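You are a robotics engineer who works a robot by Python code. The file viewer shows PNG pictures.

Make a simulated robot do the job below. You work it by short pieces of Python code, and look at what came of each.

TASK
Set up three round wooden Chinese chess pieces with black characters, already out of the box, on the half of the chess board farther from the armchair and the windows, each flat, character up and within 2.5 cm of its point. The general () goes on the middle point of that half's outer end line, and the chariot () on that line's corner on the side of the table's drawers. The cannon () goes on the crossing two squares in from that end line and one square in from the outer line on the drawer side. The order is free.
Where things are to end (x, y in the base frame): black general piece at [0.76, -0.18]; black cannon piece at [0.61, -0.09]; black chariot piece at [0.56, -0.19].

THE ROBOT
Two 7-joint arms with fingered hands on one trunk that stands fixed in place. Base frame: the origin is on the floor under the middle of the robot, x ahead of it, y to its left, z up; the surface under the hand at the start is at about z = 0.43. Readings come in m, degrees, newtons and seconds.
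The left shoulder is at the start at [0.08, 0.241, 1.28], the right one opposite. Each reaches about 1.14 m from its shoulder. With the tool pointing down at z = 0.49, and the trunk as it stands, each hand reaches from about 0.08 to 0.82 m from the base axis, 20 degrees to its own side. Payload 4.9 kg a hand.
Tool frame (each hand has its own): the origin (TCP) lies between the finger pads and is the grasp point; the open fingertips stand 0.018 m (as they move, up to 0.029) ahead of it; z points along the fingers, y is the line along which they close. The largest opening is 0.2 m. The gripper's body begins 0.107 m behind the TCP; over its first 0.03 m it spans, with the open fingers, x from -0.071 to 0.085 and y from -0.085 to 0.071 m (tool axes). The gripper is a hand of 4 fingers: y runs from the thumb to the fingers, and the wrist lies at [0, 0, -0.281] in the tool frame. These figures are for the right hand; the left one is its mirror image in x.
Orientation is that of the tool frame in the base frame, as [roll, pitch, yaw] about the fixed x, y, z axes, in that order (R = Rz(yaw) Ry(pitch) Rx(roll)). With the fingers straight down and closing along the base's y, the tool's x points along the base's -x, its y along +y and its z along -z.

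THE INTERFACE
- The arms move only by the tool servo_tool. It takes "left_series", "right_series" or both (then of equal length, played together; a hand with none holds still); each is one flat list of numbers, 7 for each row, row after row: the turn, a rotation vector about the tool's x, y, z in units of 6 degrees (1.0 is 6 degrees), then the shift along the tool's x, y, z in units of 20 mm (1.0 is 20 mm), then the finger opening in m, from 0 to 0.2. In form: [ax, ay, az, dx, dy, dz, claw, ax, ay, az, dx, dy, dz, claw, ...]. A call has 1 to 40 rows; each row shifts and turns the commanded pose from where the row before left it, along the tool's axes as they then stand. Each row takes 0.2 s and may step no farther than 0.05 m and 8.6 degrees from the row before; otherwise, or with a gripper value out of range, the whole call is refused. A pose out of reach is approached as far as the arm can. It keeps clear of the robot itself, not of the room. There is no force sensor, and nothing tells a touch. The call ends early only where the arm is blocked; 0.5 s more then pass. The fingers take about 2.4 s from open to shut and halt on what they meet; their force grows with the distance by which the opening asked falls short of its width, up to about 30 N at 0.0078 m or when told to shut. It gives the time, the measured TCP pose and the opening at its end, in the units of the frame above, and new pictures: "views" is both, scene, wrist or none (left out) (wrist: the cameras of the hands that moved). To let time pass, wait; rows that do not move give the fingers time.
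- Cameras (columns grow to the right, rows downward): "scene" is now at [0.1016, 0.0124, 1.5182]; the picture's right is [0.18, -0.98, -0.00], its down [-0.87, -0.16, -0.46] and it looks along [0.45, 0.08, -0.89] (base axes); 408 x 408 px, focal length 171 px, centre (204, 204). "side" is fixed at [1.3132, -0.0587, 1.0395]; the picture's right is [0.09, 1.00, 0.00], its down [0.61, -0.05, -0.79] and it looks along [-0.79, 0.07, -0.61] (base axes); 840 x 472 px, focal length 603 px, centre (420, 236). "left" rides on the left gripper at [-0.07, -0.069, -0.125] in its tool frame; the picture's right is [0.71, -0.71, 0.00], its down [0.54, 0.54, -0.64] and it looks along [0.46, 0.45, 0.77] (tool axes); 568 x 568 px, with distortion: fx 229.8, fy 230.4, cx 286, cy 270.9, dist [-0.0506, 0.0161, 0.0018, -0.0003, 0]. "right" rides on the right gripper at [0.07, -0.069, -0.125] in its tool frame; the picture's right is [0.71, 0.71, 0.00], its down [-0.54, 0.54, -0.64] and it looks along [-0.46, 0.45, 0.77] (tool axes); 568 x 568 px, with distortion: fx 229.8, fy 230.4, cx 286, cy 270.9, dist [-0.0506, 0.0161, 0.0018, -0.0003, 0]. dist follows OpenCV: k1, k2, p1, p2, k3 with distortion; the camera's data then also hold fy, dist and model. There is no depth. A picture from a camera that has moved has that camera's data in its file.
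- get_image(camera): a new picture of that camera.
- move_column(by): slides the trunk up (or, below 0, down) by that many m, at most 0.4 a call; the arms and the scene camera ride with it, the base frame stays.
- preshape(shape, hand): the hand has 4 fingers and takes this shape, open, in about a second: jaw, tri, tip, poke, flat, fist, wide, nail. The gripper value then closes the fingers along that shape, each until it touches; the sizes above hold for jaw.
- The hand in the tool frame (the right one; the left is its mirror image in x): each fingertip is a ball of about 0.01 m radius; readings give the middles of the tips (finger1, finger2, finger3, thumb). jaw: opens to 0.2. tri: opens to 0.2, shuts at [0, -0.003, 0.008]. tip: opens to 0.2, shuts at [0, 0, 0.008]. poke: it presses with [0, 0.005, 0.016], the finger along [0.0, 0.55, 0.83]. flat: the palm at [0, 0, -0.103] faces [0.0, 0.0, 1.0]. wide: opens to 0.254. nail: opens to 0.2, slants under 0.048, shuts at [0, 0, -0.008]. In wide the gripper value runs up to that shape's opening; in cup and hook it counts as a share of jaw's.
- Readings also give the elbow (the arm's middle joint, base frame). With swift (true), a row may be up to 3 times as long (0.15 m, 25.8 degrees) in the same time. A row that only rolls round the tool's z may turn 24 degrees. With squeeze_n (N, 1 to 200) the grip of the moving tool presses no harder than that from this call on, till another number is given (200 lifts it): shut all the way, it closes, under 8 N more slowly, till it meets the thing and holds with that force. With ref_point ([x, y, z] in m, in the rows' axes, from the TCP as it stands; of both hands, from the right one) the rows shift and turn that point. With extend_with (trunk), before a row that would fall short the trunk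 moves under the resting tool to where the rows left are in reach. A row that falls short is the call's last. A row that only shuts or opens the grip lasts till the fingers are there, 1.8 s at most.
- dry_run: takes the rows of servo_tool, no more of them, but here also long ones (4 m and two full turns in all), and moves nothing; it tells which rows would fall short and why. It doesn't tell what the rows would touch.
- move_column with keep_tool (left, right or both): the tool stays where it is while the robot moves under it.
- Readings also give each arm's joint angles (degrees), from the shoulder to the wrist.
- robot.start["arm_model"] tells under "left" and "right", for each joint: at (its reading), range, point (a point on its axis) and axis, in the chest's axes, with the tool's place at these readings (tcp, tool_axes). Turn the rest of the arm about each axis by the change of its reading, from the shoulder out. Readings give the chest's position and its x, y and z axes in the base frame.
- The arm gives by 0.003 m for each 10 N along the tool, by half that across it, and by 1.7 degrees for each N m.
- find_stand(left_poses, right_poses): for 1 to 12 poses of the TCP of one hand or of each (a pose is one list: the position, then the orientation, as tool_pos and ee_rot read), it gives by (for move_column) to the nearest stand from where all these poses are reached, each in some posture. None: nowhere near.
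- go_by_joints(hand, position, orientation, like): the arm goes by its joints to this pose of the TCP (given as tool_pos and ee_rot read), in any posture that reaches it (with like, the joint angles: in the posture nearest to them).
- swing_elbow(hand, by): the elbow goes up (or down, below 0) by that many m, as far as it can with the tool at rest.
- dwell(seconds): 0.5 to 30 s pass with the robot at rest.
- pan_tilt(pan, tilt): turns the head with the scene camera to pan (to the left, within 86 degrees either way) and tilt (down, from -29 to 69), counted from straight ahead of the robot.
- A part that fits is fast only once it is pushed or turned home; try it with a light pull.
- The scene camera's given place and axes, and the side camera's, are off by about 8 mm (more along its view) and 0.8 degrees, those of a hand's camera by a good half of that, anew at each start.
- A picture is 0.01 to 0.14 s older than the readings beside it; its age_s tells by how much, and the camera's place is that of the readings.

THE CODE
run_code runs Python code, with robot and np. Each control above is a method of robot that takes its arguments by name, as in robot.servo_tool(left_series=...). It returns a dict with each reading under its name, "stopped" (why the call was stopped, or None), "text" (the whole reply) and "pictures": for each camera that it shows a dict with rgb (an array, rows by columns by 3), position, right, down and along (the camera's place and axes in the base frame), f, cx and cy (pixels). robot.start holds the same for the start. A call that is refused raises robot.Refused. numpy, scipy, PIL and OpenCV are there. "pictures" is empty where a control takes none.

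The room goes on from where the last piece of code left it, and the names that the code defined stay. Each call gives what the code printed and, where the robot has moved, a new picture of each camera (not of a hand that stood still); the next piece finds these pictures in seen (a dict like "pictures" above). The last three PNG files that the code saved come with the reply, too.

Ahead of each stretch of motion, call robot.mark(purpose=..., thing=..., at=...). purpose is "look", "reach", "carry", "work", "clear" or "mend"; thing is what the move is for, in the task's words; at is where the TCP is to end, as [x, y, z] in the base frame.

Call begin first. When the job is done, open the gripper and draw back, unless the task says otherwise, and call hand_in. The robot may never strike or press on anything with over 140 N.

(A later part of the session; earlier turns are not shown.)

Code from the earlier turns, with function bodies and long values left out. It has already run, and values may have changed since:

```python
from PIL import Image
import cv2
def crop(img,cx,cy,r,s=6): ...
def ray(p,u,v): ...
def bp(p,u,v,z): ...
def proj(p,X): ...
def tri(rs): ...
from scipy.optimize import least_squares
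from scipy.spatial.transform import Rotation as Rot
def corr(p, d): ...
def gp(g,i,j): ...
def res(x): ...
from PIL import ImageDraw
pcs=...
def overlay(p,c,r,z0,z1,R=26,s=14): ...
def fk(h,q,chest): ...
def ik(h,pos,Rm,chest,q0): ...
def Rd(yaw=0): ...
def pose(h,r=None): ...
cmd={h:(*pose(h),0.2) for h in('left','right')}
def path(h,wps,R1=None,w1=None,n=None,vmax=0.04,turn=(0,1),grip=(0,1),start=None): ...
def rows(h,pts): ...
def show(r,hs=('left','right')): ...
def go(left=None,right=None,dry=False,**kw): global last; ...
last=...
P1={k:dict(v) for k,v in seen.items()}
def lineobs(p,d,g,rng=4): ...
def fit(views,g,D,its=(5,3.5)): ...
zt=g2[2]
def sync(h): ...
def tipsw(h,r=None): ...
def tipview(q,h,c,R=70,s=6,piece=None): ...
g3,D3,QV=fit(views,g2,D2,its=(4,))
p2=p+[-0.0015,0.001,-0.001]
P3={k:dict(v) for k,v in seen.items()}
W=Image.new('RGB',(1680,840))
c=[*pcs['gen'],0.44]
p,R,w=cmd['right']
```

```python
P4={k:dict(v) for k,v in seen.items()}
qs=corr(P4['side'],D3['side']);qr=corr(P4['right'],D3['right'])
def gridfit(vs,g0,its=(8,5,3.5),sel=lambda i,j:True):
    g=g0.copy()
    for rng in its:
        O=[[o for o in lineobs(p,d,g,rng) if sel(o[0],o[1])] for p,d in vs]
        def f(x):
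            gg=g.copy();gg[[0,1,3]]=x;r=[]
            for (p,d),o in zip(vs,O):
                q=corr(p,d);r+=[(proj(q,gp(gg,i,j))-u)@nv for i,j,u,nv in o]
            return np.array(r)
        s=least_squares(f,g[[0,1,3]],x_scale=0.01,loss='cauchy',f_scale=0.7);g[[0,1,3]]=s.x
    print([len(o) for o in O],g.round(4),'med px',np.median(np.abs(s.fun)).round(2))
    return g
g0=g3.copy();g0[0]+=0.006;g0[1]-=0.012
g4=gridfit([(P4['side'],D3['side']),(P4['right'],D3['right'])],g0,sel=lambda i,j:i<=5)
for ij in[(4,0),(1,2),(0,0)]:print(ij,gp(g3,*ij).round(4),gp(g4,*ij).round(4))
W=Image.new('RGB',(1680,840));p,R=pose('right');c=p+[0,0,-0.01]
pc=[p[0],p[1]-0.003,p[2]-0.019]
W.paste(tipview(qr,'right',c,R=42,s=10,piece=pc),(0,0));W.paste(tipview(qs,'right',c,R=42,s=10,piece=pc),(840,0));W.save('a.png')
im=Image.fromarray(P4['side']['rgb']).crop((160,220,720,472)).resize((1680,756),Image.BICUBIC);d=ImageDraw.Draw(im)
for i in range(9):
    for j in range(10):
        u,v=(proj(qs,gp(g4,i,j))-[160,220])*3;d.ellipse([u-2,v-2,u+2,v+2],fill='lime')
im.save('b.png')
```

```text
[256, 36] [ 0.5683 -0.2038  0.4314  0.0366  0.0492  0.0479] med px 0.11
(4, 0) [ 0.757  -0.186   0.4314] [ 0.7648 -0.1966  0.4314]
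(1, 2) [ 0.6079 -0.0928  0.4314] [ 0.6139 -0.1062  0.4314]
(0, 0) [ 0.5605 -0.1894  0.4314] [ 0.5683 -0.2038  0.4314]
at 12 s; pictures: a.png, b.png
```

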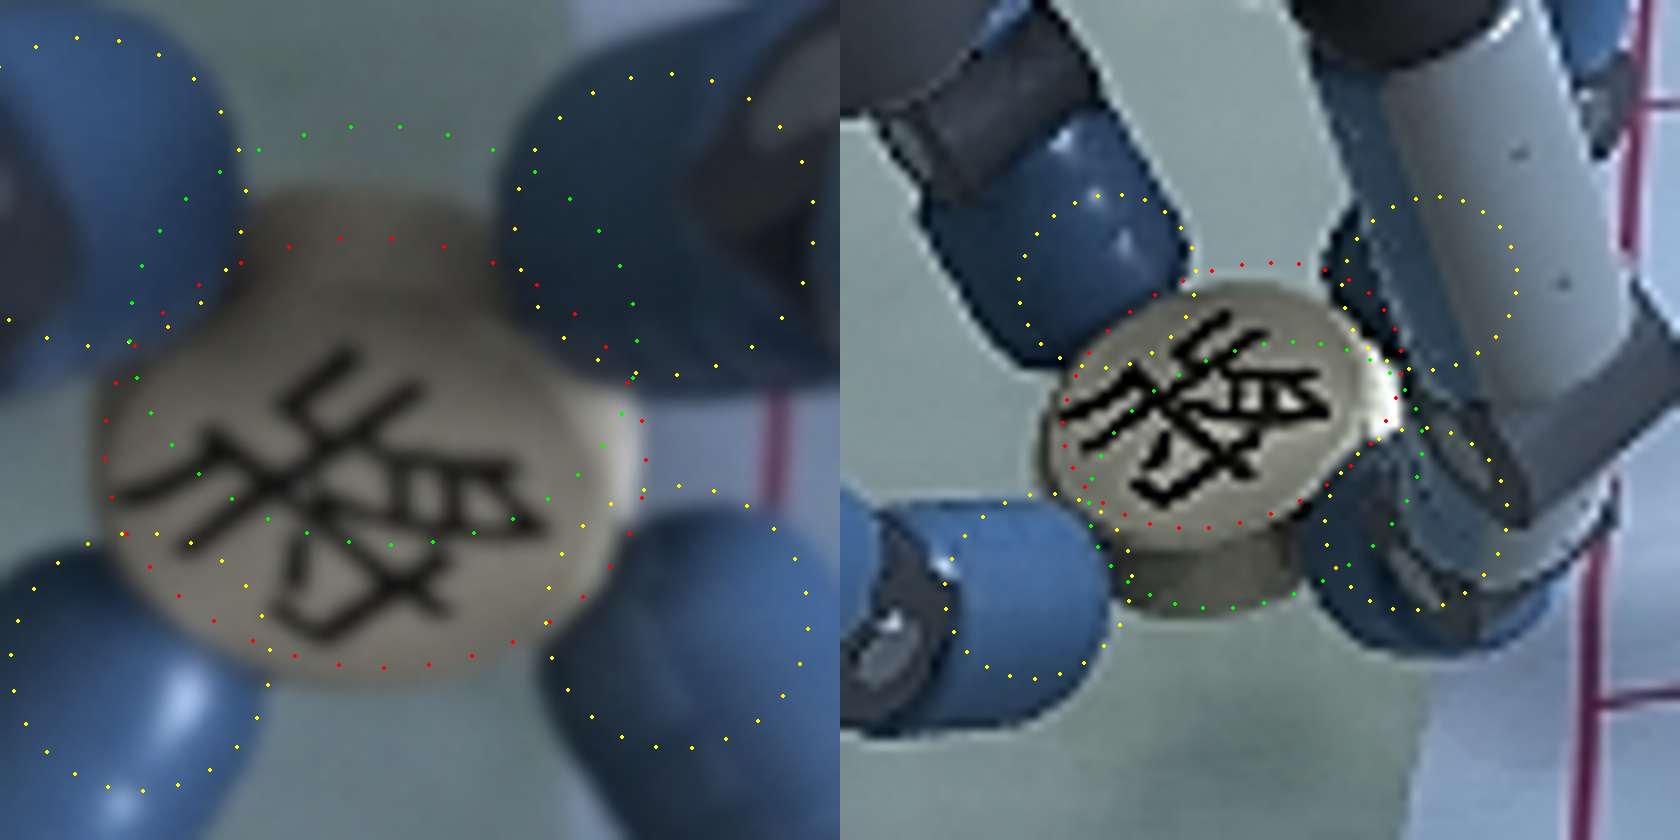

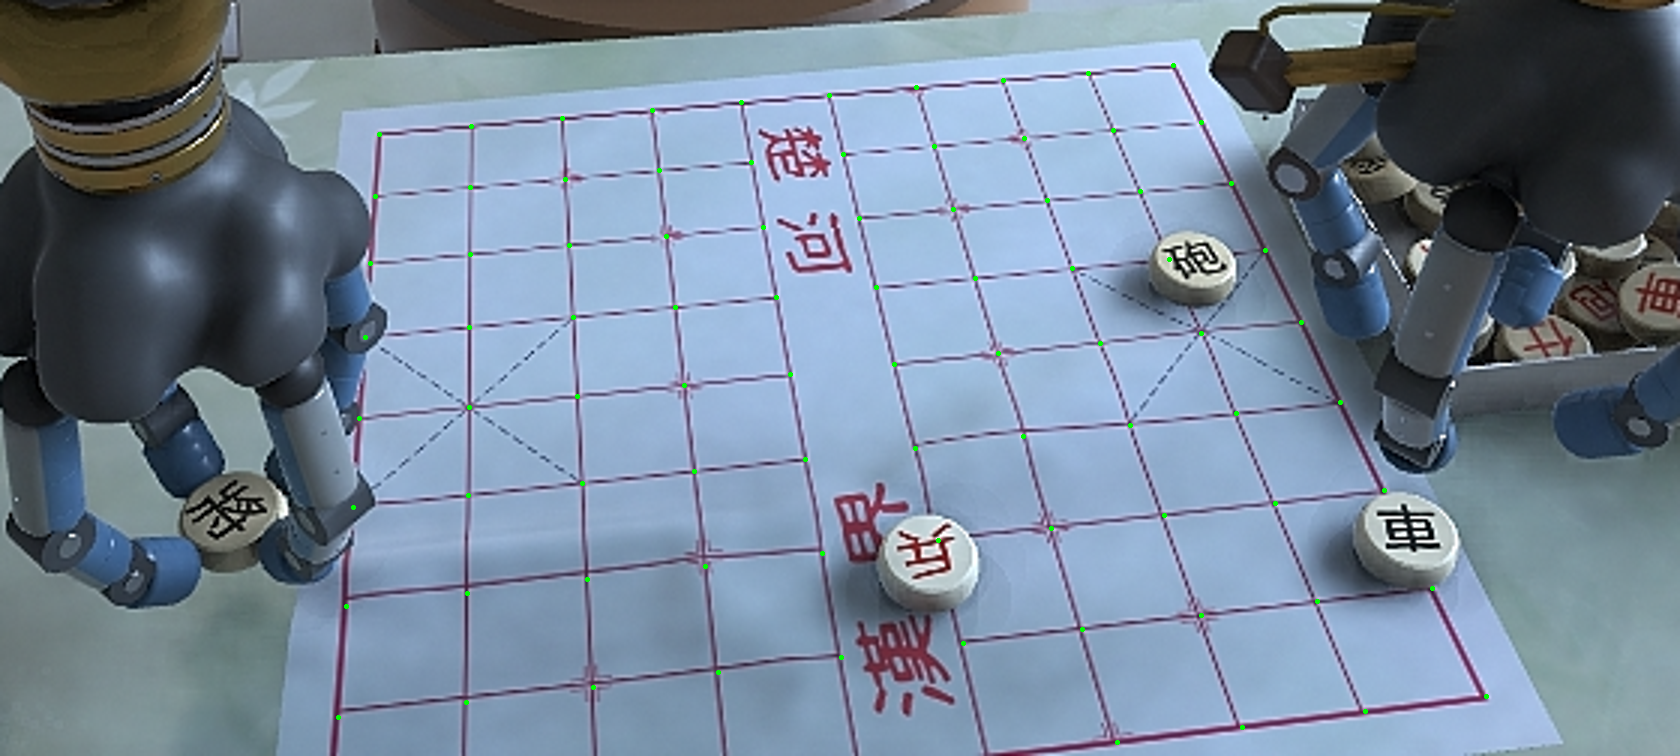

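```python
robot.mark(purpose='carry',thing='black general piece',at=[0.7595,-0.188,0.4525])
pp=path('right',[[0.80,-0.204,0.489],[0.761,-0.1885,0.472],[0.7595,-0.188,0.4522]],n=9)
r=go(right=pp)
```

```text
stopped None t 14.4 chest [0.0053, 0.0002, 1.042]
right [0.7622, -0.1885, 0.4513] [-179.9, 0.3, 135.0] cmd [ 0.7595 -0.188   0.4522] w 0.0372 q [-3.3, 31.2, -1.9, 72.2, 0.7, -102.9, -39.9] elb [0.3455, -0.2246, 0.6828]
   tips [[0.0242, -0.0005, 0.0084], [0.0015, 0.0257, 0.0082], [-0.0312, -0.0001, 0.0087], [-0.0002, -0.0294, 0.0075]]
at 14 s; pictures: scene, right, side
```

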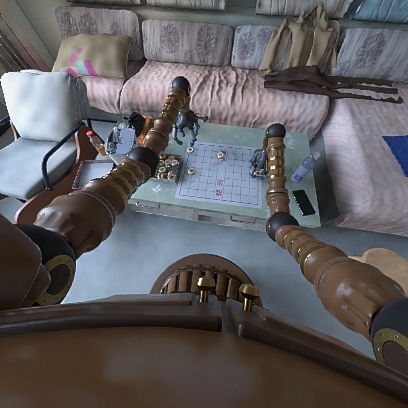

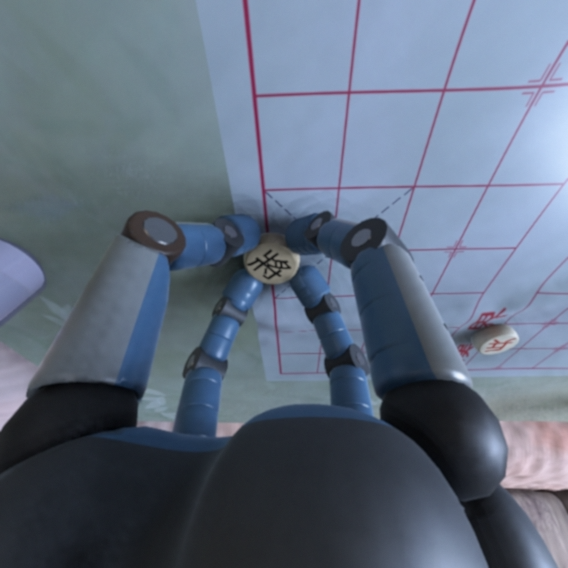

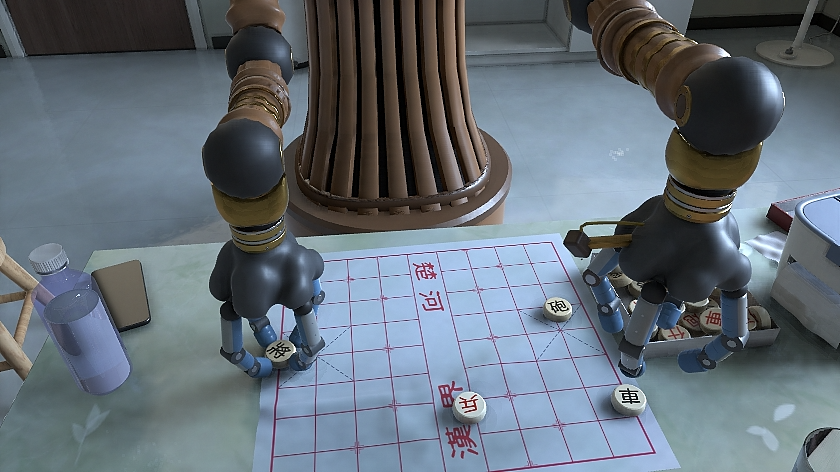

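```python
pl=robot.get_image(camera='left')['pictures']['left'];ps=dict(seen['side'])
ql=corr(pl,D3['left']);qs=corr(ps,D3['side'])
def shift_of(p_old,q_old,p_new,q_new,X,R=14):
    u=proj(q_old,X);x0,y0=int(u[0])-R,int(u[1])-R
    T=p_old['rgb'][y0:y0+2*R,x0:x0+2*R];A=p_new['rgb'][y0-25:y0+2*R+25,x0-25:x0+2*R+25]
    m=cv2.matchTemplate(cv2.resize(A,None,fx=4,fy=4),cv2.resize(T,None,fx=4,fy=4),cv2.TM_CCOEFF_NORMED);_,v,_,l=cv2.minMaxLoc(m)
    return bp(q_new,*(u+np.array(l)/4-25),X[2]),v
for n in('cha','can','sol'):
    print(n,shift_of(P1['side'],qs,ps,qs,np.r_[pcs[n],0.445],R=10))
cha,v=shift_of(P1['left'],corr(P1['left'],D3['left']),pl,ql,np.r_[pcs['cha'],0.445]);print(cha,v)
W=Image.new('RGB',(728*2,728));W.paste(overlay(ql,cha,0.02,zt,zt+0.0145),(0,0));W.paste(overlay(qs,cha,0.02,zt,zt+0.0145),(728,0));W.save('a.png')
def tilt(yaw,az,t):
    ax=np.array([np.sin(np.radians(az)),-np.cos(np.radians(az)),0])
    return Rot.from_rotvec(ax*np.radians(t)).as_matrix()@Rd(yaw)
print(tilt(-45,-30,22)[:,2])
p,R,w=cmd['right']
rel=[(p+[0,0,0.002],R,0.0),(p+[0,0,0.002],R,0.054),(p+[0,0,0.002],R,0.054),(p+[0,0,0.010],R,0.054),(p+[0,0,0.026],R,0.054)]
out=path('right',[[0.74,-0.19,0.515],[0.60,-0.27,0.55],[0.53,-0.50,0.58]],tilt(-60,-30,24),n=15,turn=(0.05,0.9),start=rel[-1])
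q=np.array(last['right_joint angles'])
for pp,RR,w in out:
    q,e,er=ik('right',pp,RR,np.array([0.005,0,1.042]),q);print(pp.round(3),q.round(0),round(e,1),'bottle',np.linalg.norm(pp[:2]-[0.765,-0.42]).round(3))
go(right=rel+out,dry=True)
```

```text
cha (array([0.87728936, 0.23390152, 0.445     ]), 0.8899530172348022)
can (array([0.71789139, 0.19003662, 0.445     ]), 0.9320816993713379)
sol (array([0.86930406, 0.04005647, 0.445     ]), 0.9424329996109009)
[0.87727165 0.233621   0.445     ] 0.9646562933921814
[ 0.32441883 -0.1873033  -0.92718385]
[ 0.755 -0.188  0.491] [  -3.   31.   -2.   76.    1. -108.  -40.] 0.0 bottle 0.232
[ 0.746 -0.189  0.509] [  -3.   31.   -2.   80.    1. -111.  -39.] 0.0 bottle 0.232
[ 0.73  -0.192  0.521] [  -3.   28.   -2.   86.   -0. -113.  -39.] 0.0 bottle 0.231
[ 0.703 -0.202  0.53 ] [  -3.   24.   -2.   94.   -1. -114.  -38.] 0.0 bottle 0.227
[ 0.667 -0.219  0.537] [ -25.   21.   27.  103.  -13. -115.  -48.] 0.0 bottle 0.224
[ 0.63  -0.242  0.544] [ -38.   18.   42.  111.  -16. -115.  -52.] 0.0 bottle 0.224
[ 0.601 -0.268  0.55 ] [ -41.   13.   47.  117.  -15. -115.  -52.] 0.0 bottle 0.223
[ 0.583 -0.296  0.556] [ -41.    9.   48.  122.  -13. -114.  -51.] 0.0 bottle 0.22
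[ 0.567 -0.329  0.562] [ -41.    6.   50.  126.  -10. -113.  -50.] 0.0 bottle 0.218
[ 0.553 -0.364  0.567] [ -39.    3.   52.  128.   -8. -112.  -50.] 0.0 bottle 0.22
[ 0.542 -0.399  0.572] [ -37.    1.   54.  130.   -6. -110.  -52.] 0.0 bottle 0.224
[ 0.535 -0.433  0.575] [ -35.    0.   56.  130.   -4. -108.  -53.] 0.0 bottle 0.23
[ 0.532 -0.463  0.577] [ -32.    1.   58.  130.   -3. -107.  -57.] 0.0 bottle 0.237
[ 0.53  -0.486  0.579] [ -30.    4.   60.  129.   -3. -107.  -62.] 0.0 bottle 0.244
[ 0.53 -0.5   0.58] [ -28.    5.   60.  128.   -4. -107.  -65.] 0.0 bottle 0.248
every row is in reach
right fingertips at the last pose, as now bent (base frame): [[0.524, -0.482, 0.563], [0.555, -0.487, 0.577], [0.548, -0.528, 0.582], [0.51, -0.517, 0.566]]
at 14 s; pictures: scene, side, a.png
```

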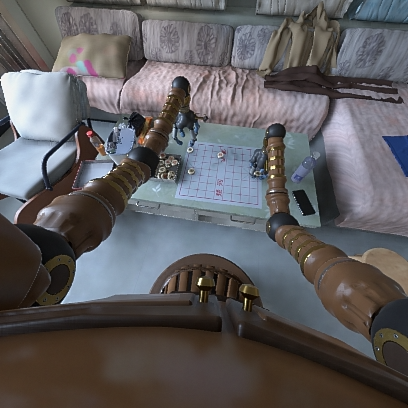

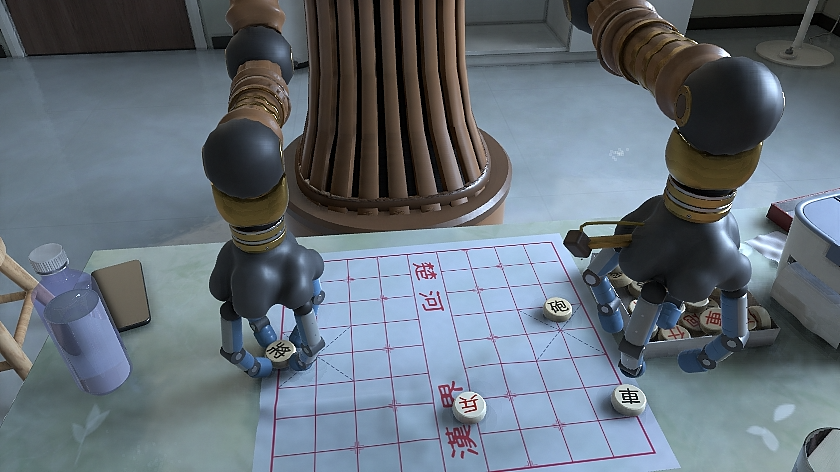

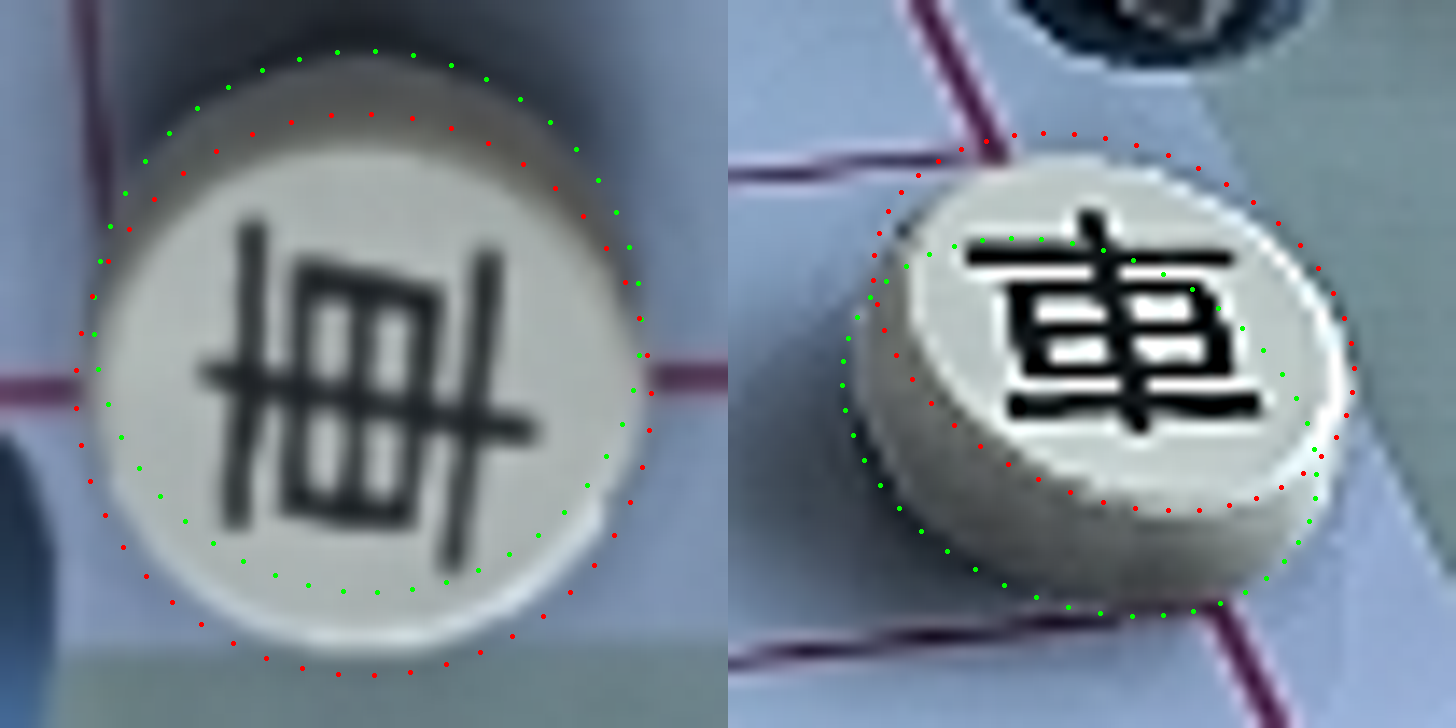

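```python
pcs['cha']=np.array([0.8773,0.2337]);pcs['can']=np.array([0.7179,0.1900])
p,R,w=cmd['right']
rel=[(p+[0,0,0.002],R,0.0),(p+[0,0,0.002],R,0.06),(p+[0,0,0.004],R,0.06),(p+[0,0,0.012],R,0.06),(p+[0,0,0.027],R,0.06)]
out=path('right',[[0.74,-0.19,0.51],[0.61,-0.27,0.54],[0.54,-0.50,0.57]],tilt(-58,-25,27),n=15,turn=(0.03,0.75),start=rel[-1])
q=np.array(last['right_joint angles']);j6=[]
for pp,RR,w in out:
    q,e,er=ik('right',pp,RR,np.array([0.005,0,1.042]),q);j6.append((round(q[3]),round(q[5])))
print(j6)
t=robot.dry_run(right_series=rows('right',rel+out))['text'];print(t)
if t.startswith('every'):
    robot.mark(purpose='clear',thing='black general piece',at=[0.54,-0.50,0.57])
    r=go(right=rel+out)
```

```text
[(76, -108), (82, -110), (88, -111), (96, -112), (105, -113), (113, -112), (119, -111), (123, -108), (127, -105), (130, -102), (130, -101), (130, -101), (129, -101), (128, -101), (127, -102)]
every row is in reach
right fingertips at the last pose, as now bent (base frame): [[0.534, -0.482, 0.553], [0.565, -0.486, 0.568], [0.559, -0.528, 0.573], [0.522, -0.518, 0.555]]
stopped None t 19.7 chest [0.0039, -0.0009, 1.0427]
right [0.5383, -0.5003, 0.5684] [164.3, 22.7, 119.0] cmd [ 0.54 -0.5   0.57] w 0.0612 q [16.9, 0.7, 14.4, 127.7, 2.9, -101.0, -62.2] elb [0.1223, -0.264, 0.5949]
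   tips [[0.0395, -0.0003, 0.0077], [0.0002, 0.0393, 0.0079], [-0.0404, -0.0002, 0.0076], [0.0005, -0.0406, 0.0082]]
at 20 s; pictures: scene, right, side
```

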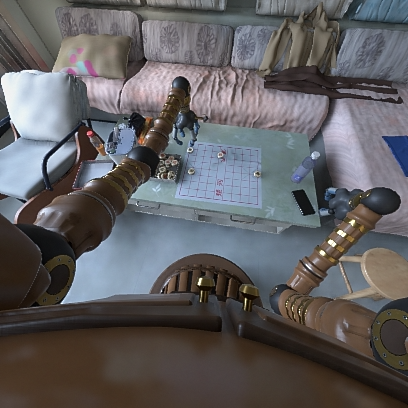

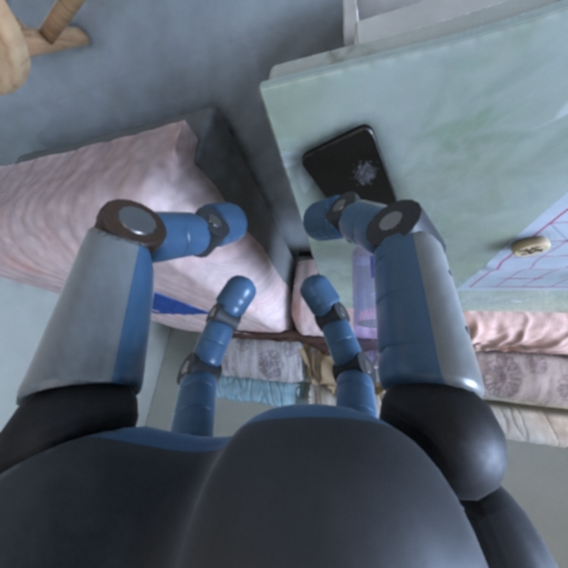

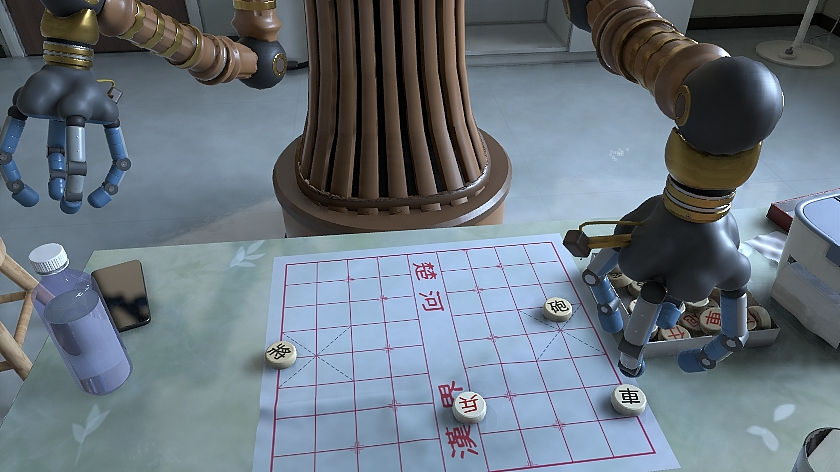

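```python
print(pose('left')[0],last['left_ee_rot'])
sync('left')
robot.mark(purpose='reach',thing='black chariot piece',at=[*pcs['cha'],0.453])
pp=path('left',[[*pcs['cha'],0.485],[*pcs['cha'],0.4532]],Rd(-45),0.056,n=7,grip=(0,0.5))
t=robot.dry_run(left_series=rows('left',pp))['text'];print(t)
if t.startswith('every'):
    r=go(left=pp,views='both')
    P5=r['pictures'];c=[*pcs['cha'],0.44]
    W=Image.new('RGB',(1680,840))
    W.paste(tipview(corr(P5['left'],D3['left']),'left',c,piece=[*pcs['cha'],zt]),(0,0));W.paste(tipview(corr(P5['side'],D3['side']),'left',c,piece=[*pcs['cha'],zt]),(840,0));W.save('a.png')
```

```text
[0.873  0.2448 0.5391] [179.9, 0.1, 135.2]
every row is in reach
left fingertips at the last pose, as now bent (base frame): [[0.907, 0.204, 0.445], [0.907, 0.263, 0.445], [0.847, 0.264, 0.446], [0.847, 0.203, 0.446]]
stopped None t 21.6 chest [0.004, -0.001, 1.0427]
left [0.8771, 0.2342, 0.453] [-179.7, 0.0, 135.1] cmd [0.8773 0.2337 0.4532] w 0.0547 q [4.8, 55.3, -20.0, 30.2, 16.5, -84.1, 50.2] elb [0.4703, 0.2591, 0.8185]
   tips [[-0.0376, -0.0003, 0.0073], [0.0004, 0.0379, 0.0075], [0.037, 0.0003, 0.0077], [-0.0004, -0.038, 0.0088]]
Traceback (most recent call last):
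  File "code19", line 11, in <module>
    W.paste(tipview(corr(P5['left'],D3['left']),'left',c,piece=[*pcs['cha'],zt]),(0,0));W.paste(tipview(corr(P5['side'],D3['side']),'left',c,piece=[*pcs['cha'],zt]),(840,0));W.save('a.png')
                                                                                                             ~~^^^^^^^^
KeyError: 'side'
at 22 s; pictures: scene, left, side
```

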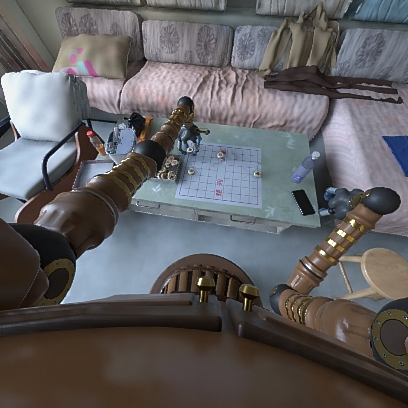

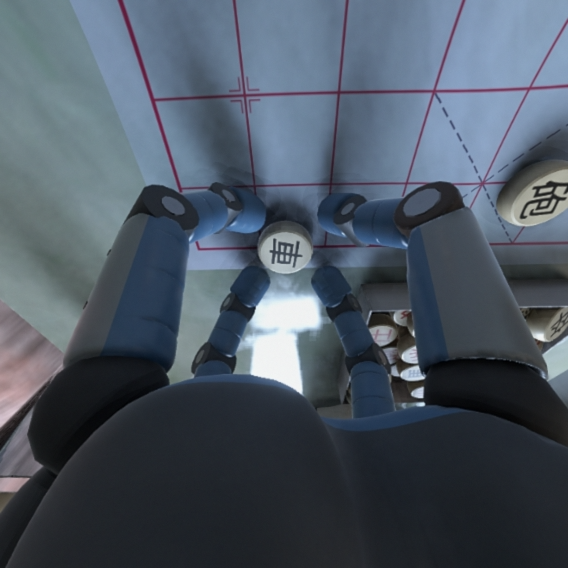

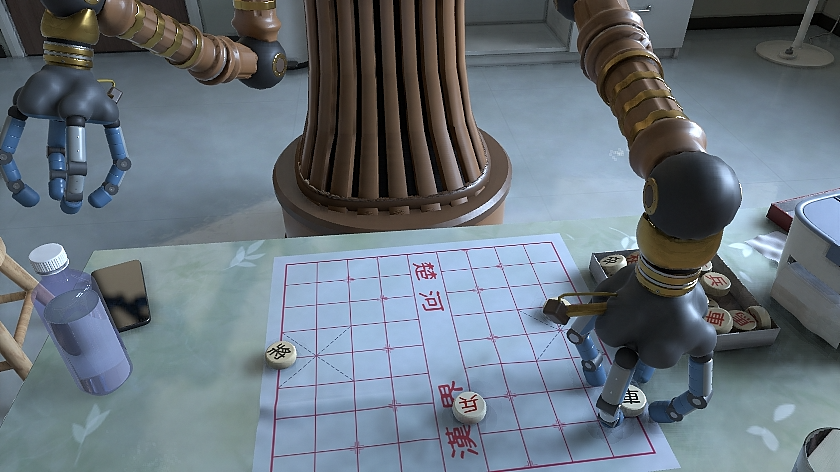

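```python
P5={k:dict(v) for k,v in seen.items()}
def both(h,pc,P=None,R=50,s=8):
    P=P or seen;c=[pc[0],pc[1],pc[2]+0.008];W=Image.new('RGB',(4*R*s,2*R*s))
    W.paste(tipview(corr(P[h],D3[h]),h,c,R=R,s=s,piece=pc),(0,0));W.paste(tipview(corr(P['side'],D3['side']),h,c,R=R,s=s,piece=pc),(2*R*s,0));W.save('a.png')
both('left',[*pcs['cha'],zt])
# height of the sheet as the left camera sees it
q=corr(P5['left'],D3['left']);o=lineobs(P5['left'],D3['left'],g4,7)
def f(x):
    gg=g4.copy();gg[:4]=x;return np.array([(proj(q,gp(gg,i,j))-u)@nv for i,j,u,nv in o])
s=least_squares(f,g4[:4],x_scale=0.01,loss='cauchy');print(len(o),s.x,g4[:4],np.median(abs(s.fun)))
```

```text
48 [ 0.56571541 -0.20368695  0.43122446  0.03025873] [ 0.56830074 -0.20377688  0.43140158  0.03662369] 0.12566122350204623
at 22 s; pictures: a.png
```

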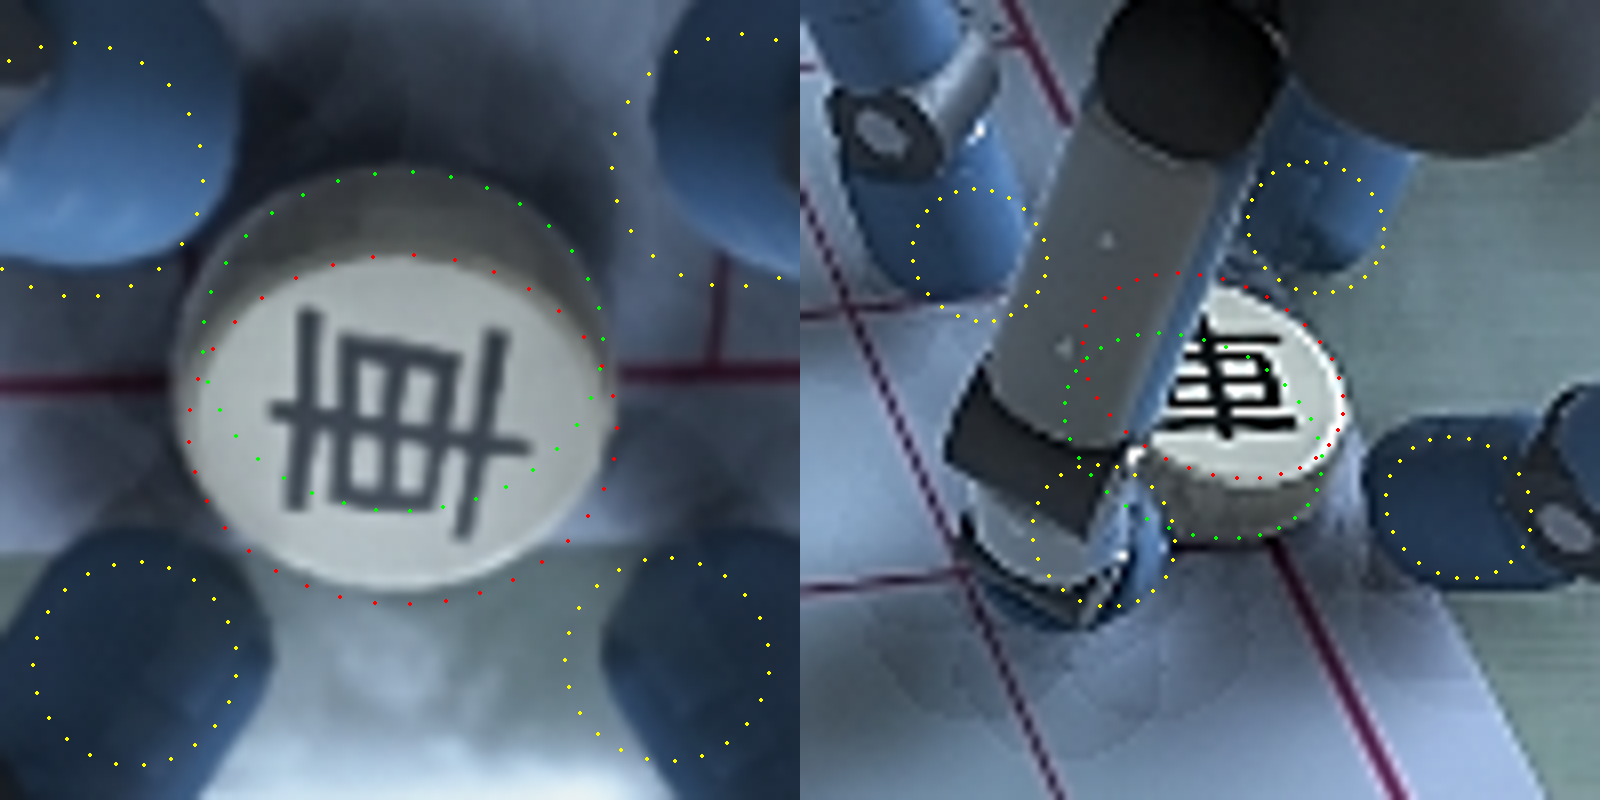

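```python
p,R,w=cmd['left'];p2=p+[0.003,0.0012,-0.0003]
r=go(left=[(p2,R,w),(p2,R,0.0)],squeeze_n=6)
```

```text
stopped None t 23.0 chest [0.004, -0.001, 1.0427]
left [0.8815, 0.2349, 0.4523] [-179.8, -0.1, 135.1] cmd [0.8803 0.2349 0.4529] w 0.0377 q [4.4, 56.5, -19.9, 27.7, 16.7, -82.9, 49.8] elb [0.4739, 0.2583, 0.8293]
   tips [[-0.0283, 0.0005, 0.0081], [0.0002, 0.0284, 0.0079], [0.0265, -0.0002, 0.0079], [0.0002, -0.0268, 0.0078]]
at 23 s; pictures: scene, left, side
```

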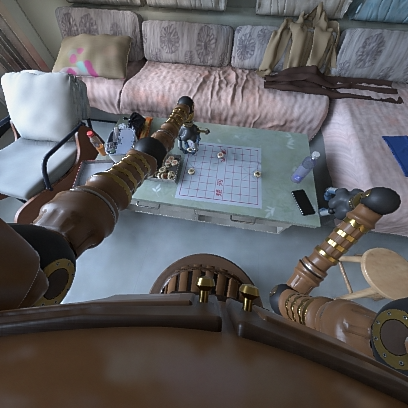

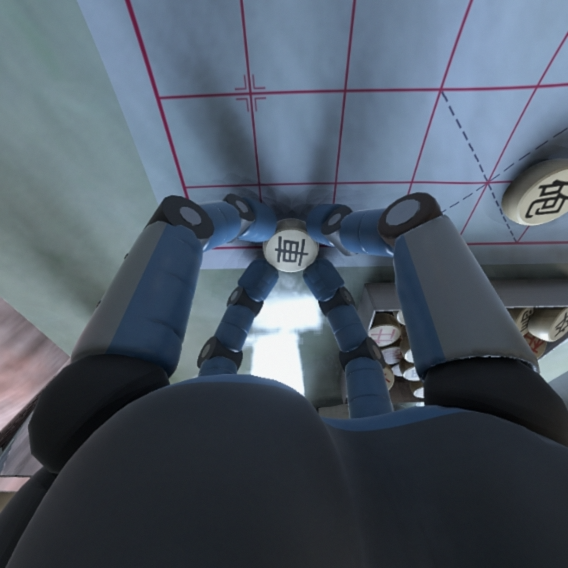

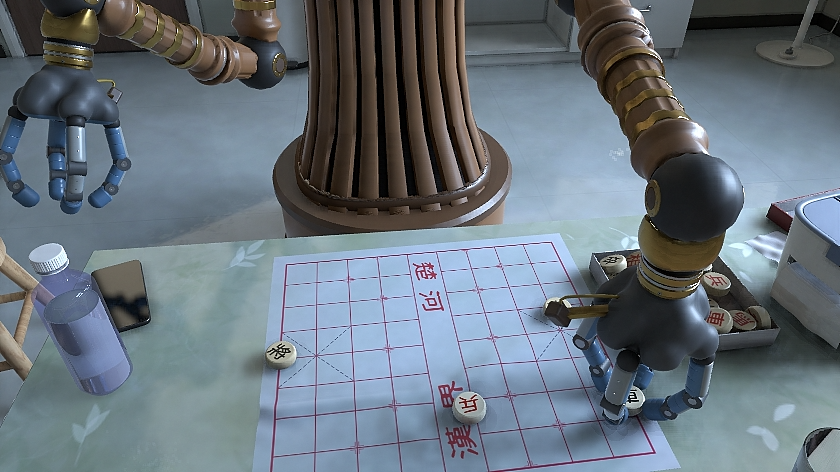

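```python
T=[0.5685,-0.1967,0.4540]
robot.mark(purpose='carry',thing='black chariot piece',at=T)
p,R,w=cmd['left']
lift=[(p+[0,0,dz],R,0.0) for dz in(0.005,0.014,0.024)]
car=path('left',[[0.85,0.193,0.492],[0.60,-0.153,0.49],[T[0]+0.002,T[1]+0.002,0.472],T],n=19,start=lift[-1])
t=robot.dry_run(left_series=rows('left',lift+car))['text'];print(t)
if t.startswith('every'):
    r=go(left=lift)
    if r['left_grip_width']>0.032 and r['stopped'] is None:
        r=go(left=car)
```

```text
every row is in reach
left fingertips at the last pose, as now bent (base frame): [[0.587, -0.216, 0.447], [0.587, -0.176, 0.447], [0.548, -0.177, 0.448], [0.548, -0.216, 0.448]]
stopped None t 24.1 chest [0.004, -0.001, 1.0427]
left [0.8785, 0.2347, 0.4773] [-179.8, 0.0, 135.1] cmd [0.8803 0.2349 0.4769] w 0.0377 q [5.6, 54.7, -19.9, 34.9, 16.2, -88.0, 50.8] elb [0.4645, 0.2644, 0.8135]
   tips [[-0.0283, 0.0005, 0.0081], [0.0002, 0.0284, 0.0079], [0.0265, -0.0002, 0.0079], [0.0002, -0.0268, 0.0078]]
stopped None t 28.8 chest [0.0034, -0.002, 1.0407]
left [0.5692, -0.1953, 0.4541] [-179.8, -0.1, 135.1] cmd [ 0.5685 -0.1967  0.454 ] w 0.0377 q [-24.5, 29.9, -26.5, 78.1, 13.5, -104.8, 96.5] elb [0.3038, 0.1166, 0.67]
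   tips [[-0.0283, 0.0005, 0.0081], [0.0002, 0.0284, 0.0079], [0.0265, -0.0002, 0.0079], [0.0002, -0.0268, 0.0078]]
at 29 s; pictures: scene, left, side
```

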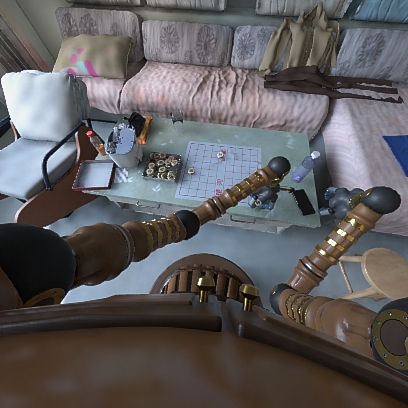

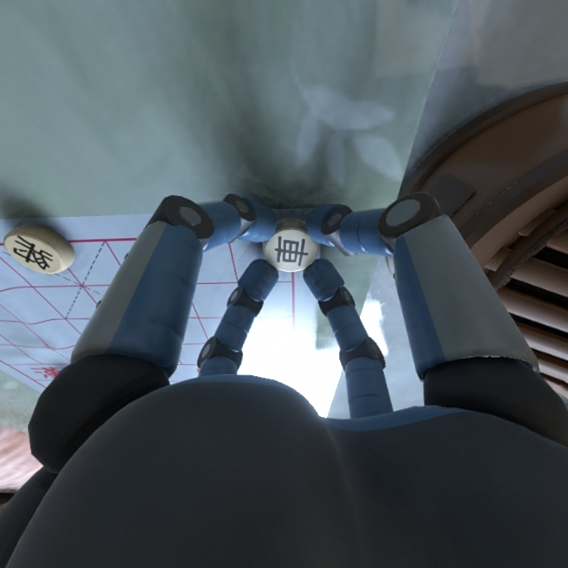

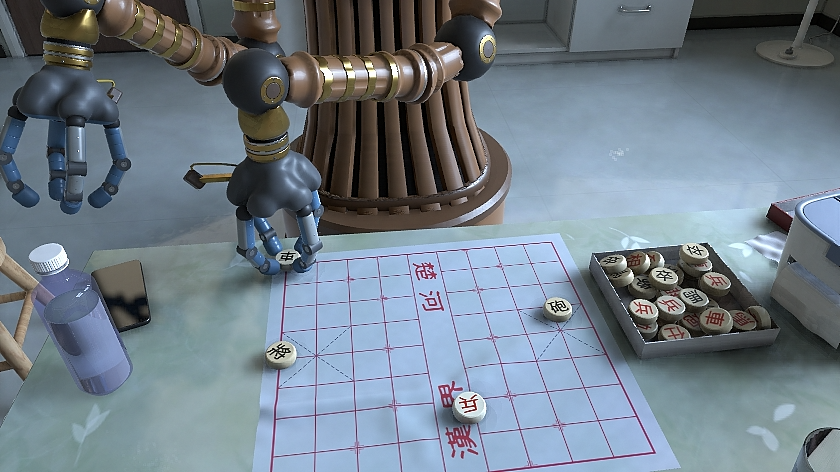

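```python
ps=dict(seen['side']);qs=corr(ps,D3['side'])
print('cannon by side',shift_of(P1['side'],qs,ps,qs,np.r_[0.7175,0.2013,0.445],R=10))
print('chariot now',bp(qs,287.3,257.3,0.446))
p,R,w=cmd['left'];p1=p+[0,-0.001,-0.001]
rel=[(p1,R,0.0),(p1,R,0.056),(p1+[0,0,0.002],R,0.056),(p1+[0,0,0.012],R,0.056),(p1+[0,0,0.027],R,0.056)]
C=[0.7179+0.003,0.190+0.0012,0.4540]
mv=path('left',[[0.585,-0.155,0.495],[0.705,0.15,0.495],[C[0],C[1]-0.002,0.477],C],n=16,start=rel[-1])
t=robot.dry_run(left_series=rows('left',rel+mv))['text'];print(t)
if t.startswith('every'):
    robot.mark(purpose='clear',thing='black chariot piece',at=[float(v) for v in rel[-1][0]])
    r=go(left=rel)
    robot.mark(purpose='reach',thing='black cannon piece',at=C)
    if r['stopped'] is None:r=go(left=mv)
```

```text
cannon by side (array([0.71789139, 0.19003662, 0.445     ]), 0.9344401359558105)
chariot now [ 0.56800665 -0.20047257  0.446     ]
every row is in reach
left fingertips at the last pose, as now bent (base frame): [[0.74, 0.172, 0.447], [0.741, 0.211, 0.447], [0.702, 0.211, 0.447], [0.701, 0.172, 0.447]]
stopped None t 31.1 chest [0.0035, -0.002, 1.0407]
left [0.5682, -0.1974, 0.4824] [-179.8, 0.0, 135.1] cmd [ 0.5685 -0.1977  0.48  ] w 0.0553 q [-24.6, 30.6, -26.1, 80.8, 13.7, -108.1, 96.9] elb [0.3113, 0.1202, 0.6742]
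   tips [[-0.0374, -0.0001, 0.0078], [-0.0003, 0.0378, 0.0083], [0.0382, 0.0001, 0.0081], [-0.0009, -0.0372, 0.0074]]
stopped None t 35.3 chest [0.0032, -0.0005, 1.0399]
left [0.7197, 0.1907, 0.455] [-179.8, 0.0, 135.1] cmd [0.7209 0.1912 0.454 ] w 0.0554 q [9.8, 27.2, -20.8, 81.2, 9.9, -106.6, 56.8] elb [0.3164, 0.268, 0.6603]
   tips [[-0.0374, -0.0001, 0.0078], [-0.0003, 0.0378, 0.0083], [0.0382, 0.0001, 0.0081], [-0.0009, -0.0372, 0.0074]]
at 35 s; pictures: scene, left, side
```

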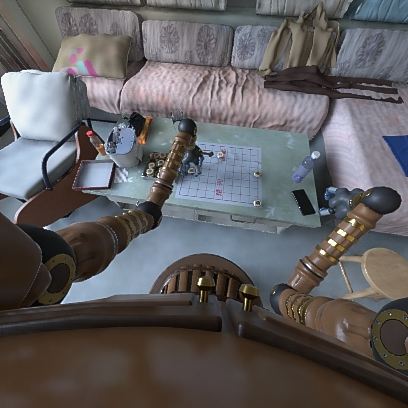

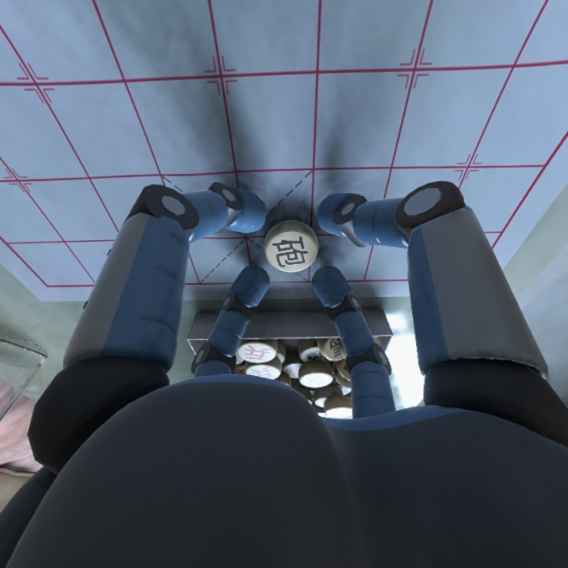

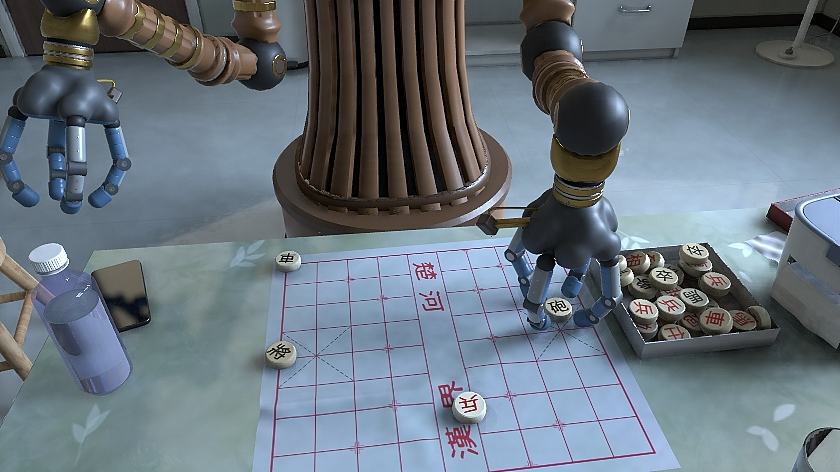

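```python
def sheet_z(p):
    q=corr(p,D3['left']);o=lineobs(p,D3['left'],g4,7)
    def f(x):
        gg=g4.copy();gg[:4]=x;return np.array([(proj(q,gp(gg,i,j))-u)@nv for i,j,u,nv in o])
    s=least_squares(f,g4[:4],x_scale=0.01,loss='cauchy');return len(o),s.x.round(4),np.median(abs(s.fun)).round(2)
print(sheet_z(seen['left']),pose('left')[0],' chariot grasp: sheet 0.4312, tcp 0.453 before the last 0.0005 down')
both('left',[*pcs['can'],zt])
```

```text
(105, array([ 0.5669, -0.2024,  0.4313,  0.0332]), np.float64(0.33)) [0.7197 0.1907 0.455 ]  chariot grasp: sheet 0.4312, tcp 0.453 before the last 0.0005 down
at 35 s; pictures: a.png
```

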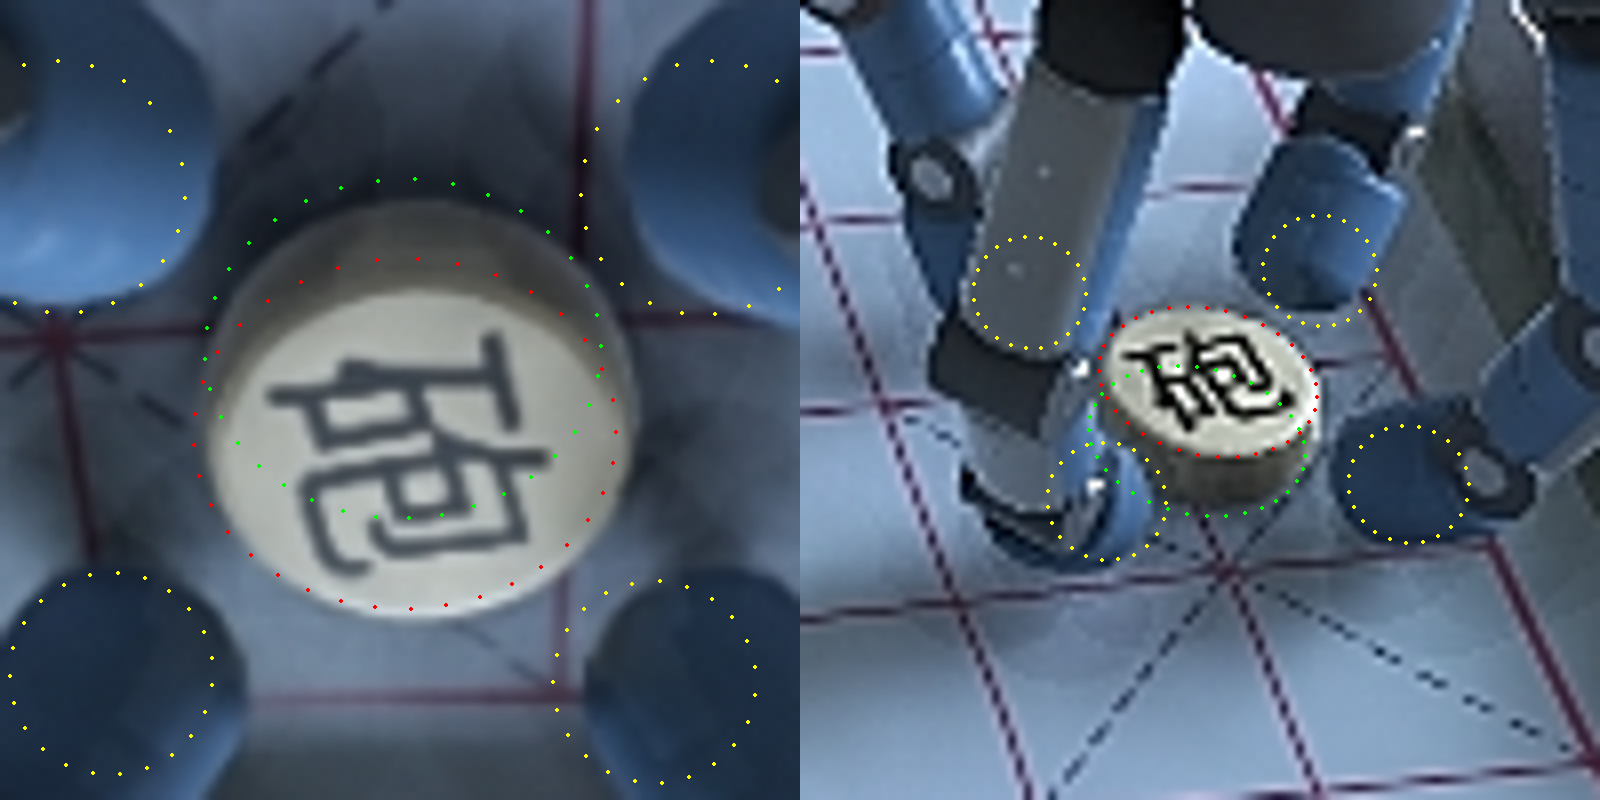

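```python
p,R,w=cmd['left'];p2=p+[0.0003,0.001,-0.002]
r=go(left=[(p2,R,w),(p2,R,0.0)],squeeze_n=6)
```

```text
stopped None t 36.8 chest [0.0032, -0.0005, 1.0399]
left [0.72, 0.1913, 0.4541] [-179.8, 0.0, 135.1] cmd [0.7212 0.1922 0.452 ] w 0.0366 q [9.9, 27.3, -20.8, 80.8, 9.8, -106.3, 56.7] elb [0.3164, 0.268, 0.6603]
   tips [[-0.0271, -0.0011, 0.0082], [-0.0002, 0.0268, 0.008], [0.0283, -0.0002, 0.0079], [0.0, -0.0283, 0.0071]]
at 37 s; pictures: scene, left, side
```

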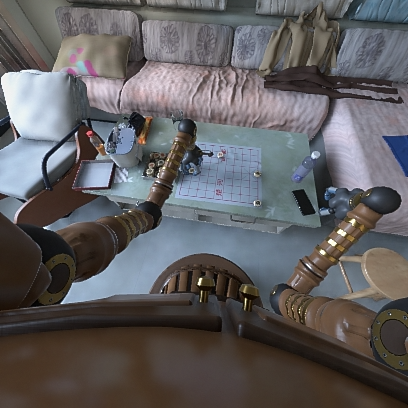

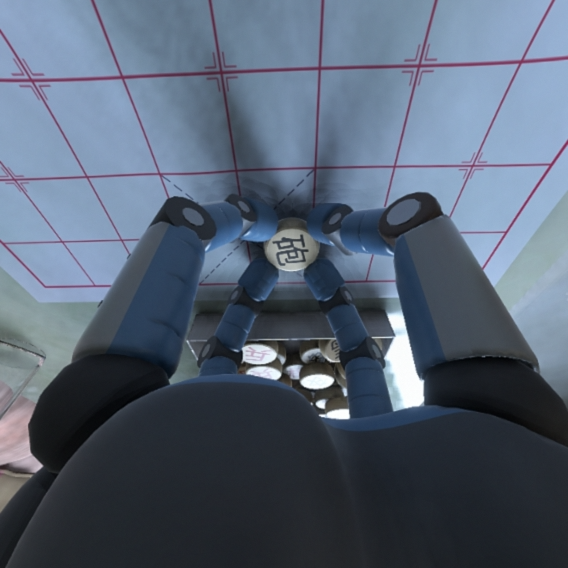

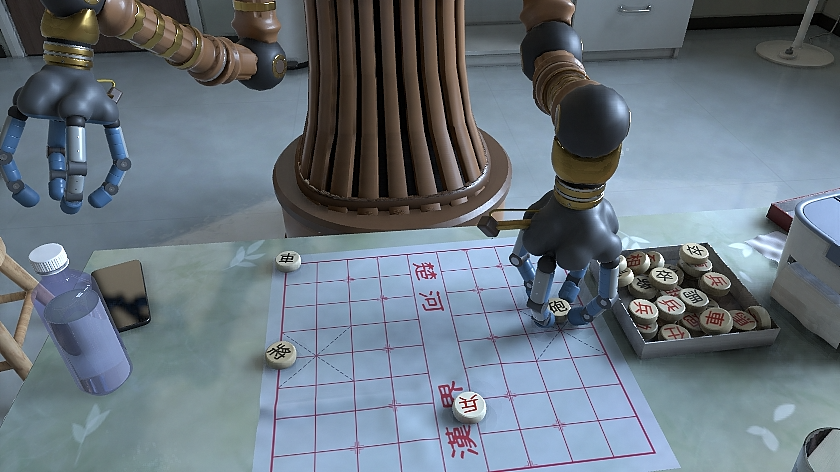

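```python
T=[0.6140,-0.1005,0.4530]
robot.mark(purpose='carry',thing='black cannon piece',at=T)
p,R,w=cmd['left']
lift=[(p+[0,0,dz],R,0.0) for dz in(0.005,0.014,0.024)]
car=path('left',[[0.708,0.155,0.488],[0.628,-0.062,0.487],[T[0]+0.001,T[1]+0.002,0.470],T],n=13,start=lift[-1])
t=robot.dry_run(left_series=rows('left',lift+car))['text'];print(t)
if t.startswith('every'):
    r=go(left=lift)
    if r['left_grip_width']>0.032 and r['stopped'] is None:
        r=go(left=car)
```

```text
every row is in reach
left fingertips at the last pose, as now bent (base frame): [[0.631, -0.12, 0.446], [0.632, -0.081, 0.446], [0.592, -0.081, 0.446], [0.593, -0.12, 0.446]]
stopped None t 37.8 chest [0.0032, -0.0005, 1.0399]
left [0.7208, 0.1913, 0.4772] [-179.8, 0.0, 135.1] cmd [0.7212 0.1922 0.476 ] w 0.0367 q [9.7, 27.9, -20.4, 83.1, 10.1, -109.2, 56.9] elb [0.323, 0.2683, 0.6597]
   tips [[-0.0271, -0.0011, 0.0082], [-0.0002, 0.0268, 0.008], [0.0283, -0.0002, 0.0079], [0.0, -0.0283, 0.0071]]
stopped None t 40.8 chest [0.0033, -0.0018, 1.0402]
left [0.6142, -0.1003, 0.4537] [-179.8, -0.3, 135.1] cmd [ 0.614  -0.1005  0.453 ] w 0.0367 q [-14.3, 26.8, -26.4, 82.5, 12.2, -106.6, 86.8] elb [0.3001, 0.1652, 0.6582]
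   tips [[-0.0266, -0.0003, 0.0084], [0.0, 0.028, 0.0081], [0.0285, 0.0002, 0.0079], [-0.0007, -0.0277, 0.0062]]
at 41 s; pictures: scene, left, side
```

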